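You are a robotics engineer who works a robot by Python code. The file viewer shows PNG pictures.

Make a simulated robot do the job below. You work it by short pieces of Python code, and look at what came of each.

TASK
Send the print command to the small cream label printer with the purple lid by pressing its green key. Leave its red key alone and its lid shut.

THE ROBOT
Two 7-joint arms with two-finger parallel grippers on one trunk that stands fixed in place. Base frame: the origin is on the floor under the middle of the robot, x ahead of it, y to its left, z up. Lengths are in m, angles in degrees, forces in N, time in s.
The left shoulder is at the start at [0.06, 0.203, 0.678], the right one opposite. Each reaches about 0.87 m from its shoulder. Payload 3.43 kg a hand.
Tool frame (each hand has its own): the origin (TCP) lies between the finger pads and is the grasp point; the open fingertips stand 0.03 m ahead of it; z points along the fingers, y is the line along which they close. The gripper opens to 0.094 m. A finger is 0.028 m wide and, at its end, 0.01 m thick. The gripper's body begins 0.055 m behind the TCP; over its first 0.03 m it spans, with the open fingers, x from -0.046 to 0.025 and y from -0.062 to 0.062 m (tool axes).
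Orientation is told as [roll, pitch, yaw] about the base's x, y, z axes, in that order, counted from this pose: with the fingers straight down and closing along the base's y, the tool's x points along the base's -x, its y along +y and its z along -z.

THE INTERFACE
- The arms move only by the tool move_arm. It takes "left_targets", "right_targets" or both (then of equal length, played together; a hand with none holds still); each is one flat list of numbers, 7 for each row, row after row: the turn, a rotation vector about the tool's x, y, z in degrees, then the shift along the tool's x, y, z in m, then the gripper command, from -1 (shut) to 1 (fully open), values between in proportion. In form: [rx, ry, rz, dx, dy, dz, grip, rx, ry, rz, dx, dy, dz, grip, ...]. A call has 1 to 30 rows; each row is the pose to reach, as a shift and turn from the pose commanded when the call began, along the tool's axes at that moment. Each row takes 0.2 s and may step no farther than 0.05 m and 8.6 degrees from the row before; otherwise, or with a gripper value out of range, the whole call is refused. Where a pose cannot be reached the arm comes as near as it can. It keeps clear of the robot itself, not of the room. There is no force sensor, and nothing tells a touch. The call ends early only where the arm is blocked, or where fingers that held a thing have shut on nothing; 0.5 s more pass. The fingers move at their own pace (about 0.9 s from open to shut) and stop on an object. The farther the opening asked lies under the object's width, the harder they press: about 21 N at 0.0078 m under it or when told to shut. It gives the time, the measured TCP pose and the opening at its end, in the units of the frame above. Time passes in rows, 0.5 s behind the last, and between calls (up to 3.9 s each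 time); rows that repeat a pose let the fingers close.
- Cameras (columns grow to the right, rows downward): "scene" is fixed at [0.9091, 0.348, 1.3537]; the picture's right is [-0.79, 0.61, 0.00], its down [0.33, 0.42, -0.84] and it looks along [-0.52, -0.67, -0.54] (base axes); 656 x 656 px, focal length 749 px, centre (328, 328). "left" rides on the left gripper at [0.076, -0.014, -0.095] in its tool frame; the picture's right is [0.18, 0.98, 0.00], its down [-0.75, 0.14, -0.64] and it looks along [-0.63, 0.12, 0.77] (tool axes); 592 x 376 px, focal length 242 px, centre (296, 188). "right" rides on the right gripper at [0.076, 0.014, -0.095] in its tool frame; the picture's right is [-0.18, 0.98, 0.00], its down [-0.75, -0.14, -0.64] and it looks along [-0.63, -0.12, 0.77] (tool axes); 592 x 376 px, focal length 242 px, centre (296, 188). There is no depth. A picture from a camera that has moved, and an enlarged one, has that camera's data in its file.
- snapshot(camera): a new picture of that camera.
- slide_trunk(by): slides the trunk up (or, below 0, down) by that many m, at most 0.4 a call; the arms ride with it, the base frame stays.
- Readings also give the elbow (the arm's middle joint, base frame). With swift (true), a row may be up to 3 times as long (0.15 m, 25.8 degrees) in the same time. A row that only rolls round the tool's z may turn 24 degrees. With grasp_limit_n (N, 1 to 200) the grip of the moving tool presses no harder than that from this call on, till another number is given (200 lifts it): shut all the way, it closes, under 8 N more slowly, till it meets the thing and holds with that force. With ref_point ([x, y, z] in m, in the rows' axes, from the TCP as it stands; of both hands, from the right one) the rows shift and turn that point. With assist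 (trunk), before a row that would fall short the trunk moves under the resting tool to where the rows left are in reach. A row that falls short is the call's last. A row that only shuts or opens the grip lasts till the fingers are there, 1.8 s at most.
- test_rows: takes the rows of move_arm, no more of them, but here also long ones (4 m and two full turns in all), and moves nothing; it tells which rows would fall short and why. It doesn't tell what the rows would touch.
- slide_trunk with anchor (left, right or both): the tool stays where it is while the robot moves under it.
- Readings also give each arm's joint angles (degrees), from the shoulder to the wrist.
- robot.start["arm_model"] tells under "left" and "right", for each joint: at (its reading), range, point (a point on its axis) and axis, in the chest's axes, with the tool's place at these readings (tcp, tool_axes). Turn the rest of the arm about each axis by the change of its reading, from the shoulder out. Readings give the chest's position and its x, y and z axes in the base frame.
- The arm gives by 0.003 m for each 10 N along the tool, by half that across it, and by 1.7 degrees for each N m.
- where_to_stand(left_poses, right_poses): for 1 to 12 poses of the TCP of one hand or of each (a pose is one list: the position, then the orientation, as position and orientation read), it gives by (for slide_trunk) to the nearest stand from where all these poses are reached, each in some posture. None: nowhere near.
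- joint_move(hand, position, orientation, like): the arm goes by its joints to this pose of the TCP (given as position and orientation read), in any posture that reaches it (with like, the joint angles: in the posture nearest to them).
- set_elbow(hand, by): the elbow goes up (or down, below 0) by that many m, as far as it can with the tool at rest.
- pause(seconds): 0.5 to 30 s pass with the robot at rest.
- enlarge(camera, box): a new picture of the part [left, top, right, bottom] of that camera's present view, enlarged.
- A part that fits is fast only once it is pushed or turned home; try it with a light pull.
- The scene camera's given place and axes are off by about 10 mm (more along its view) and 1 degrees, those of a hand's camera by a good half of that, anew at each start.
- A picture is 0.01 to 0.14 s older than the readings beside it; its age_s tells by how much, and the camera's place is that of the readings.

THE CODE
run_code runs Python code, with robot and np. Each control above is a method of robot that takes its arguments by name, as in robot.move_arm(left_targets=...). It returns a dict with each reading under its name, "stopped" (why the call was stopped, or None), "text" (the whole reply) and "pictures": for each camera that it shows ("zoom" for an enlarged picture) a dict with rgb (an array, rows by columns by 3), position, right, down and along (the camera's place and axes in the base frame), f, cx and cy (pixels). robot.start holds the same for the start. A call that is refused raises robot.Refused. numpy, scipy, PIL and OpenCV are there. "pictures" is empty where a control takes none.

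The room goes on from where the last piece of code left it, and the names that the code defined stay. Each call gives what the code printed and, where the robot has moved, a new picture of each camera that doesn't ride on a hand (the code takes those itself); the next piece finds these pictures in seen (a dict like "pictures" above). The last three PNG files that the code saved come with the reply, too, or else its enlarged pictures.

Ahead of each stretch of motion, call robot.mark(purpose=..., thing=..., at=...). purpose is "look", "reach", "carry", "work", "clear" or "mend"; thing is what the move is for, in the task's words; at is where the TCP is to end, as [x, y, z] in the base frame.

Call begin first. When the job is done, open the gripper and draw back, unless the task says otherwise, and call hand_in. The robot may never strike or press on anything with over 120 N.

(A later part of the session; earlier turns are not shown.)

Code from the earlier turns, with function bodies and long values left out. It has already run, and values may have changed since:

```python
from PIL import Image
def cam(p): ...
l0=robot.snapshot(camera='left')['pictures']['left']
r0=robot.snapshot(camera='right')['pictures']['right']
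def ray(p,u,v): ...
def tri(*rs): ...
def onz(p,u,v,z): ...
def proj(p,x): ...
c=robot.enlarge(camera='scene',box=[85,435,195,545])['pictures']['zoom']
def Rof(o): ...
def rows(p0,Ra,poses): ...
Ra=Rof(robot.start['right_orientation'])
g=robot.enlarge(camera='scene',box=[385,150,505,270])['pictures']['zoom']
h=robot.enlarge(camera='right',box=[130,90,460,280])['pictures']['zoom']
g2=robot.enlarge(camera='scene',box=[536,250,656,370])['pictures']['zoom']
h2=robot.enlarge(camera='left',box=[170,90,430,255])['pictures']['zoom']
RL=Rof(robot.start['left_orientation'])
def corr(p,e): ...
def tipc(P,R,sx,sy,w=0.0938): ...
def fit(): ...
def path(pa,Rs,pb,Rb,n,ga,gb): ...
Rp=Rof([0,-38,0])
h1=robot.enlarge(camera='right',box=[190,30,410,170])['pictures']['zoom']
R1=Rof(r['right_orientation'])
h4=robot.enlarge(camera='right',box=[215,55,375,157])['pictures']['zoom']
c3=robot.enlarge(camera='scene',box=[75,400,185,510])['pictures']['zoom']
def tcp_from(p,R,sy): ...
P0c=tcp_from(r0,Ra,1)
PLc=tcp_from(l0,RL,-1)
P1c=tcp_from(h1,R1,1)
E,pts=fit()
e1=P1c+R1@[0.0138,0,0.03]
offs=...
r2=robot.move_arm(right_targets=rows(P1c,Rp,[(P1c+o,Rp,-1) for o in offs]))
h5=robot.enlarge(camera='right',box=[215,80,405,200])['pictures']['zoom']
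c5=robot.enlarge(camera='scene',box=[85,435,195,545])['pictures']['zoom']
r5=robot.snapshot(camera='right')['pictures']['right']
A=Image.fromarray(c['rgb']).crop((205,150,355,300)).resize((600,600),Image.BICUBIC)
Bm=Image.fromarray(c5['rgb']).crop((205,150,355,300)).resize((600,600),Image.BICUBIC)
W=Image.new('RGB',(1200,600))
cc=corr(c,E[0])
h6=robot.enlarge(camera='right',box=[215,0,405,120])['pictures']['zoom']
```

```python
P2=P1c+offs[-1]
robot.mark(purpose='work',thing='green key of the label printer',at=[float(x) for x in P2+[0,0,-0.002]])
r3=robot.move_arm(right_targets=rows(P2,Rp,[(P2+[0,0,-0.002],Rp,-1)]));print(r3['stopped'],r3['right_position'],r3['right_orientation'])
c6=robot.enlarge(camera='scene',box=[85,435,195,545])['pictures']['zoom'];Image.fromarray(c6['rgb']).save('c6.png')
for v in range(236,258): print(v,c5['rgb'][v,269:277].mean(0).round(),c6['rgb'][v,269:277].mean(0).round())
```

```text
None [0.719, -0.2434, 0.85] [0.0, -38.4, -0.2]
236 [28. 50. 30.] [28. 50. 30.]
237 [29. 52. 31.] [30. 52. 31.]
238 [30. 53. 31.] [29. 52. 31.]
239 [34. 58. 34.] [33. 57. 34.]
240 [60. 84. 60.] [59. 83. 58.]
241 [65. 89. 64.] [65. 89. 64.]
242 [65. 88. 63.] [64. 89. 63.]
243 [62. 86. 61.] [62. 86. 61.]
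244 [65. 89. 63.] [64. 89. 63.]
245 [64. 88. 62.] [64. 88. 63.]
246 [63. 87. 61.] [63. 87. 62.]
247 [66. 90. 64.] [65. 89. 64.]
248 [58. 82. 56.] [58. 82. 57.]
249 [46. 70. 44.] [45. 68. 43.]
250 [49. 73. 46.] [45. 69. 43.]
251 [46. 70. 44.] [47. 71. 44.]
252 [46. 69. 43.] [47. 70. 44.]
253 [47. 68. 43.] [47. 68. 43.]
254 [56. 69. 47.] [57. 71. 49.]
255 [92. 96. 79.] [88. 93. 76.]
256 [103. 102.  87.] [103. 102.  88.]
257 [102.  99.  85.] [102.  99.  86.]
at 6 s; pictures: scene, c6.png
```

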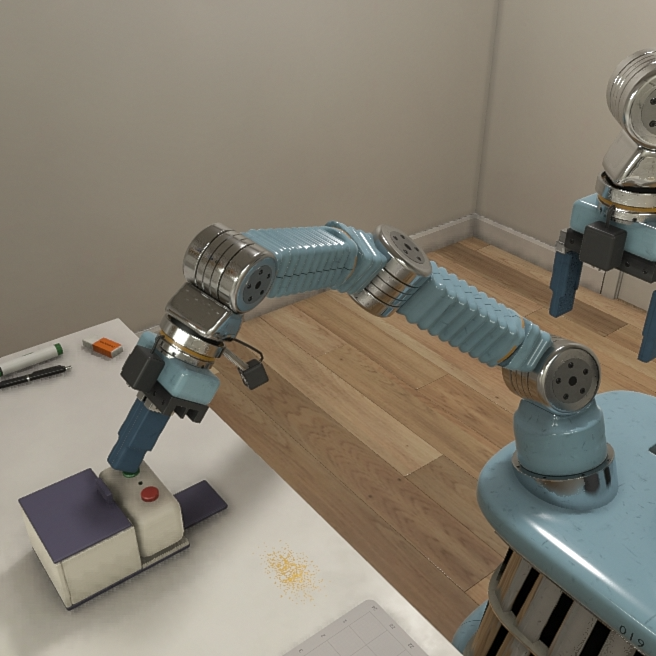

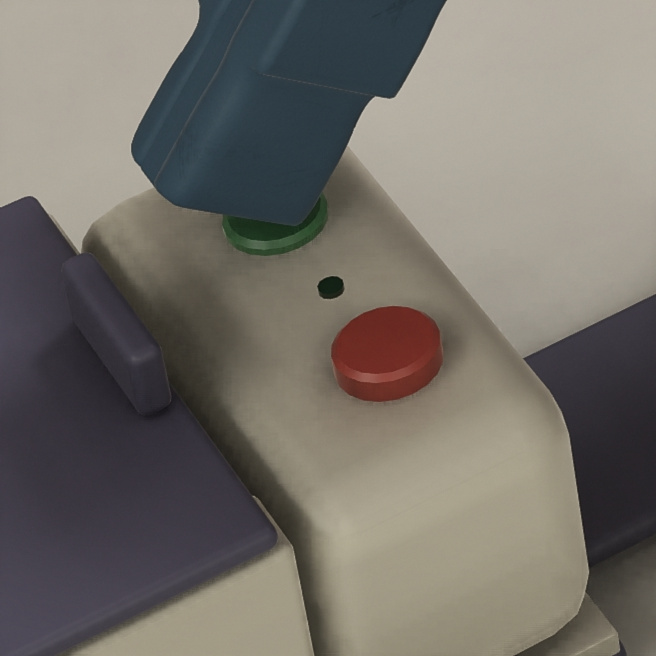

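```python
P3=P2+[0,0,-0.002]
ret=[((0,0,0.008),-1),((-0.003,0,0.024),-1),((-0.016,0,0.048),-1),((-0.042,0,0.072),-0.5),((-0.075,0,0.092),0),((-0.108,0,0.107),0.5),((-0.132,0,0.116),1),((-0.142,0,0.12),1)]
robot.mark(purpose='clear',thing='green key of the label printer',at=[float(x) for x in P3+ret[-1][0]])
r4=robot.move_arm(right_targets=rows(P3,Rp,[(P3+o,Rp,gq) for o,gq in ret]));print(r4['text'])
z7=robot.enlarge(camera='scene',box=[10,420,240,650])['pictures']['zoom'];Image.fromarray(z7['rgb']).save('z7.png')
h7=robot.enlarge(camera='right',box=[235,40,425,160])['pictures']['zoom'];Image.fromarray(h7['rgb'][::-1,::-1]).save('h7.png')
```

```text
clock: 7.9
left_position: [0.313, 0.0076, 0.9819]
left_orientation: [0.0, 0.1, -0.1]
left_width: 0.0938
left_joint angles: [-77.0, 18.3, -32.8, 63.2, -4.9, 115.4, 42.8]
left_elbow: [0.109, 0.1909, 1.0212]
right_position: [0.5789, -0.2416, 0.965]
right_orientation: [0.0, -38.3, -0.1]
right_width: 0.0943
right_joint angles: [28.8, 21.7, 70.4, 65.1, -56.6, 81.7, 24.5]
right_elbow: [0.1963, -0.3487, 0.9618]
right joints allow a turn about the tool's z of: [150.0, -200.0]
trunk travel left (down, up): [-0.233, 0.017]
chest position: [0.0014, -0.0009, 0.677]
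chest axes: [[1.0, 0.0001, -0.0018], [-0.0001, 1.0, 0.0008], [0.0018, -0.0008, 1.0]]
at 8 s; pictures: scene, z7.png, h7.png
```

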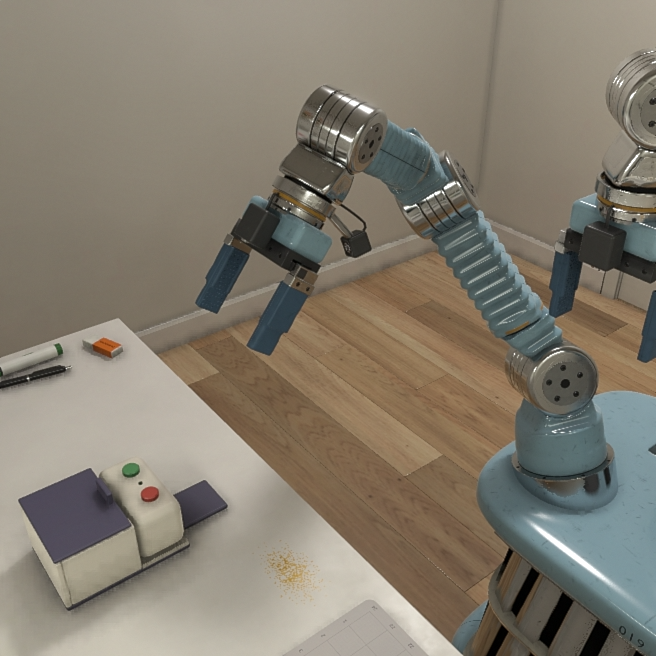

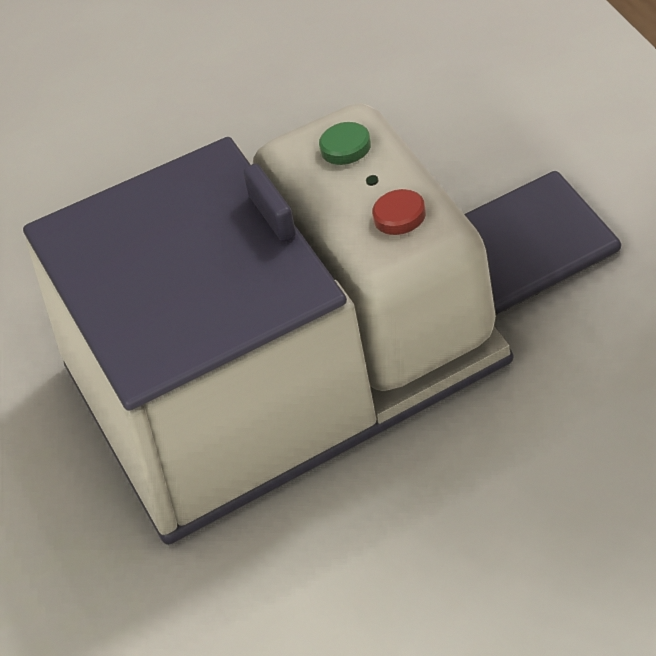

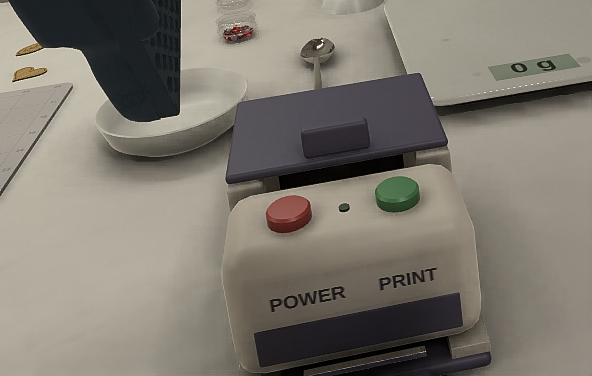

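Request:
hand_in()

```text
Handed in.
```

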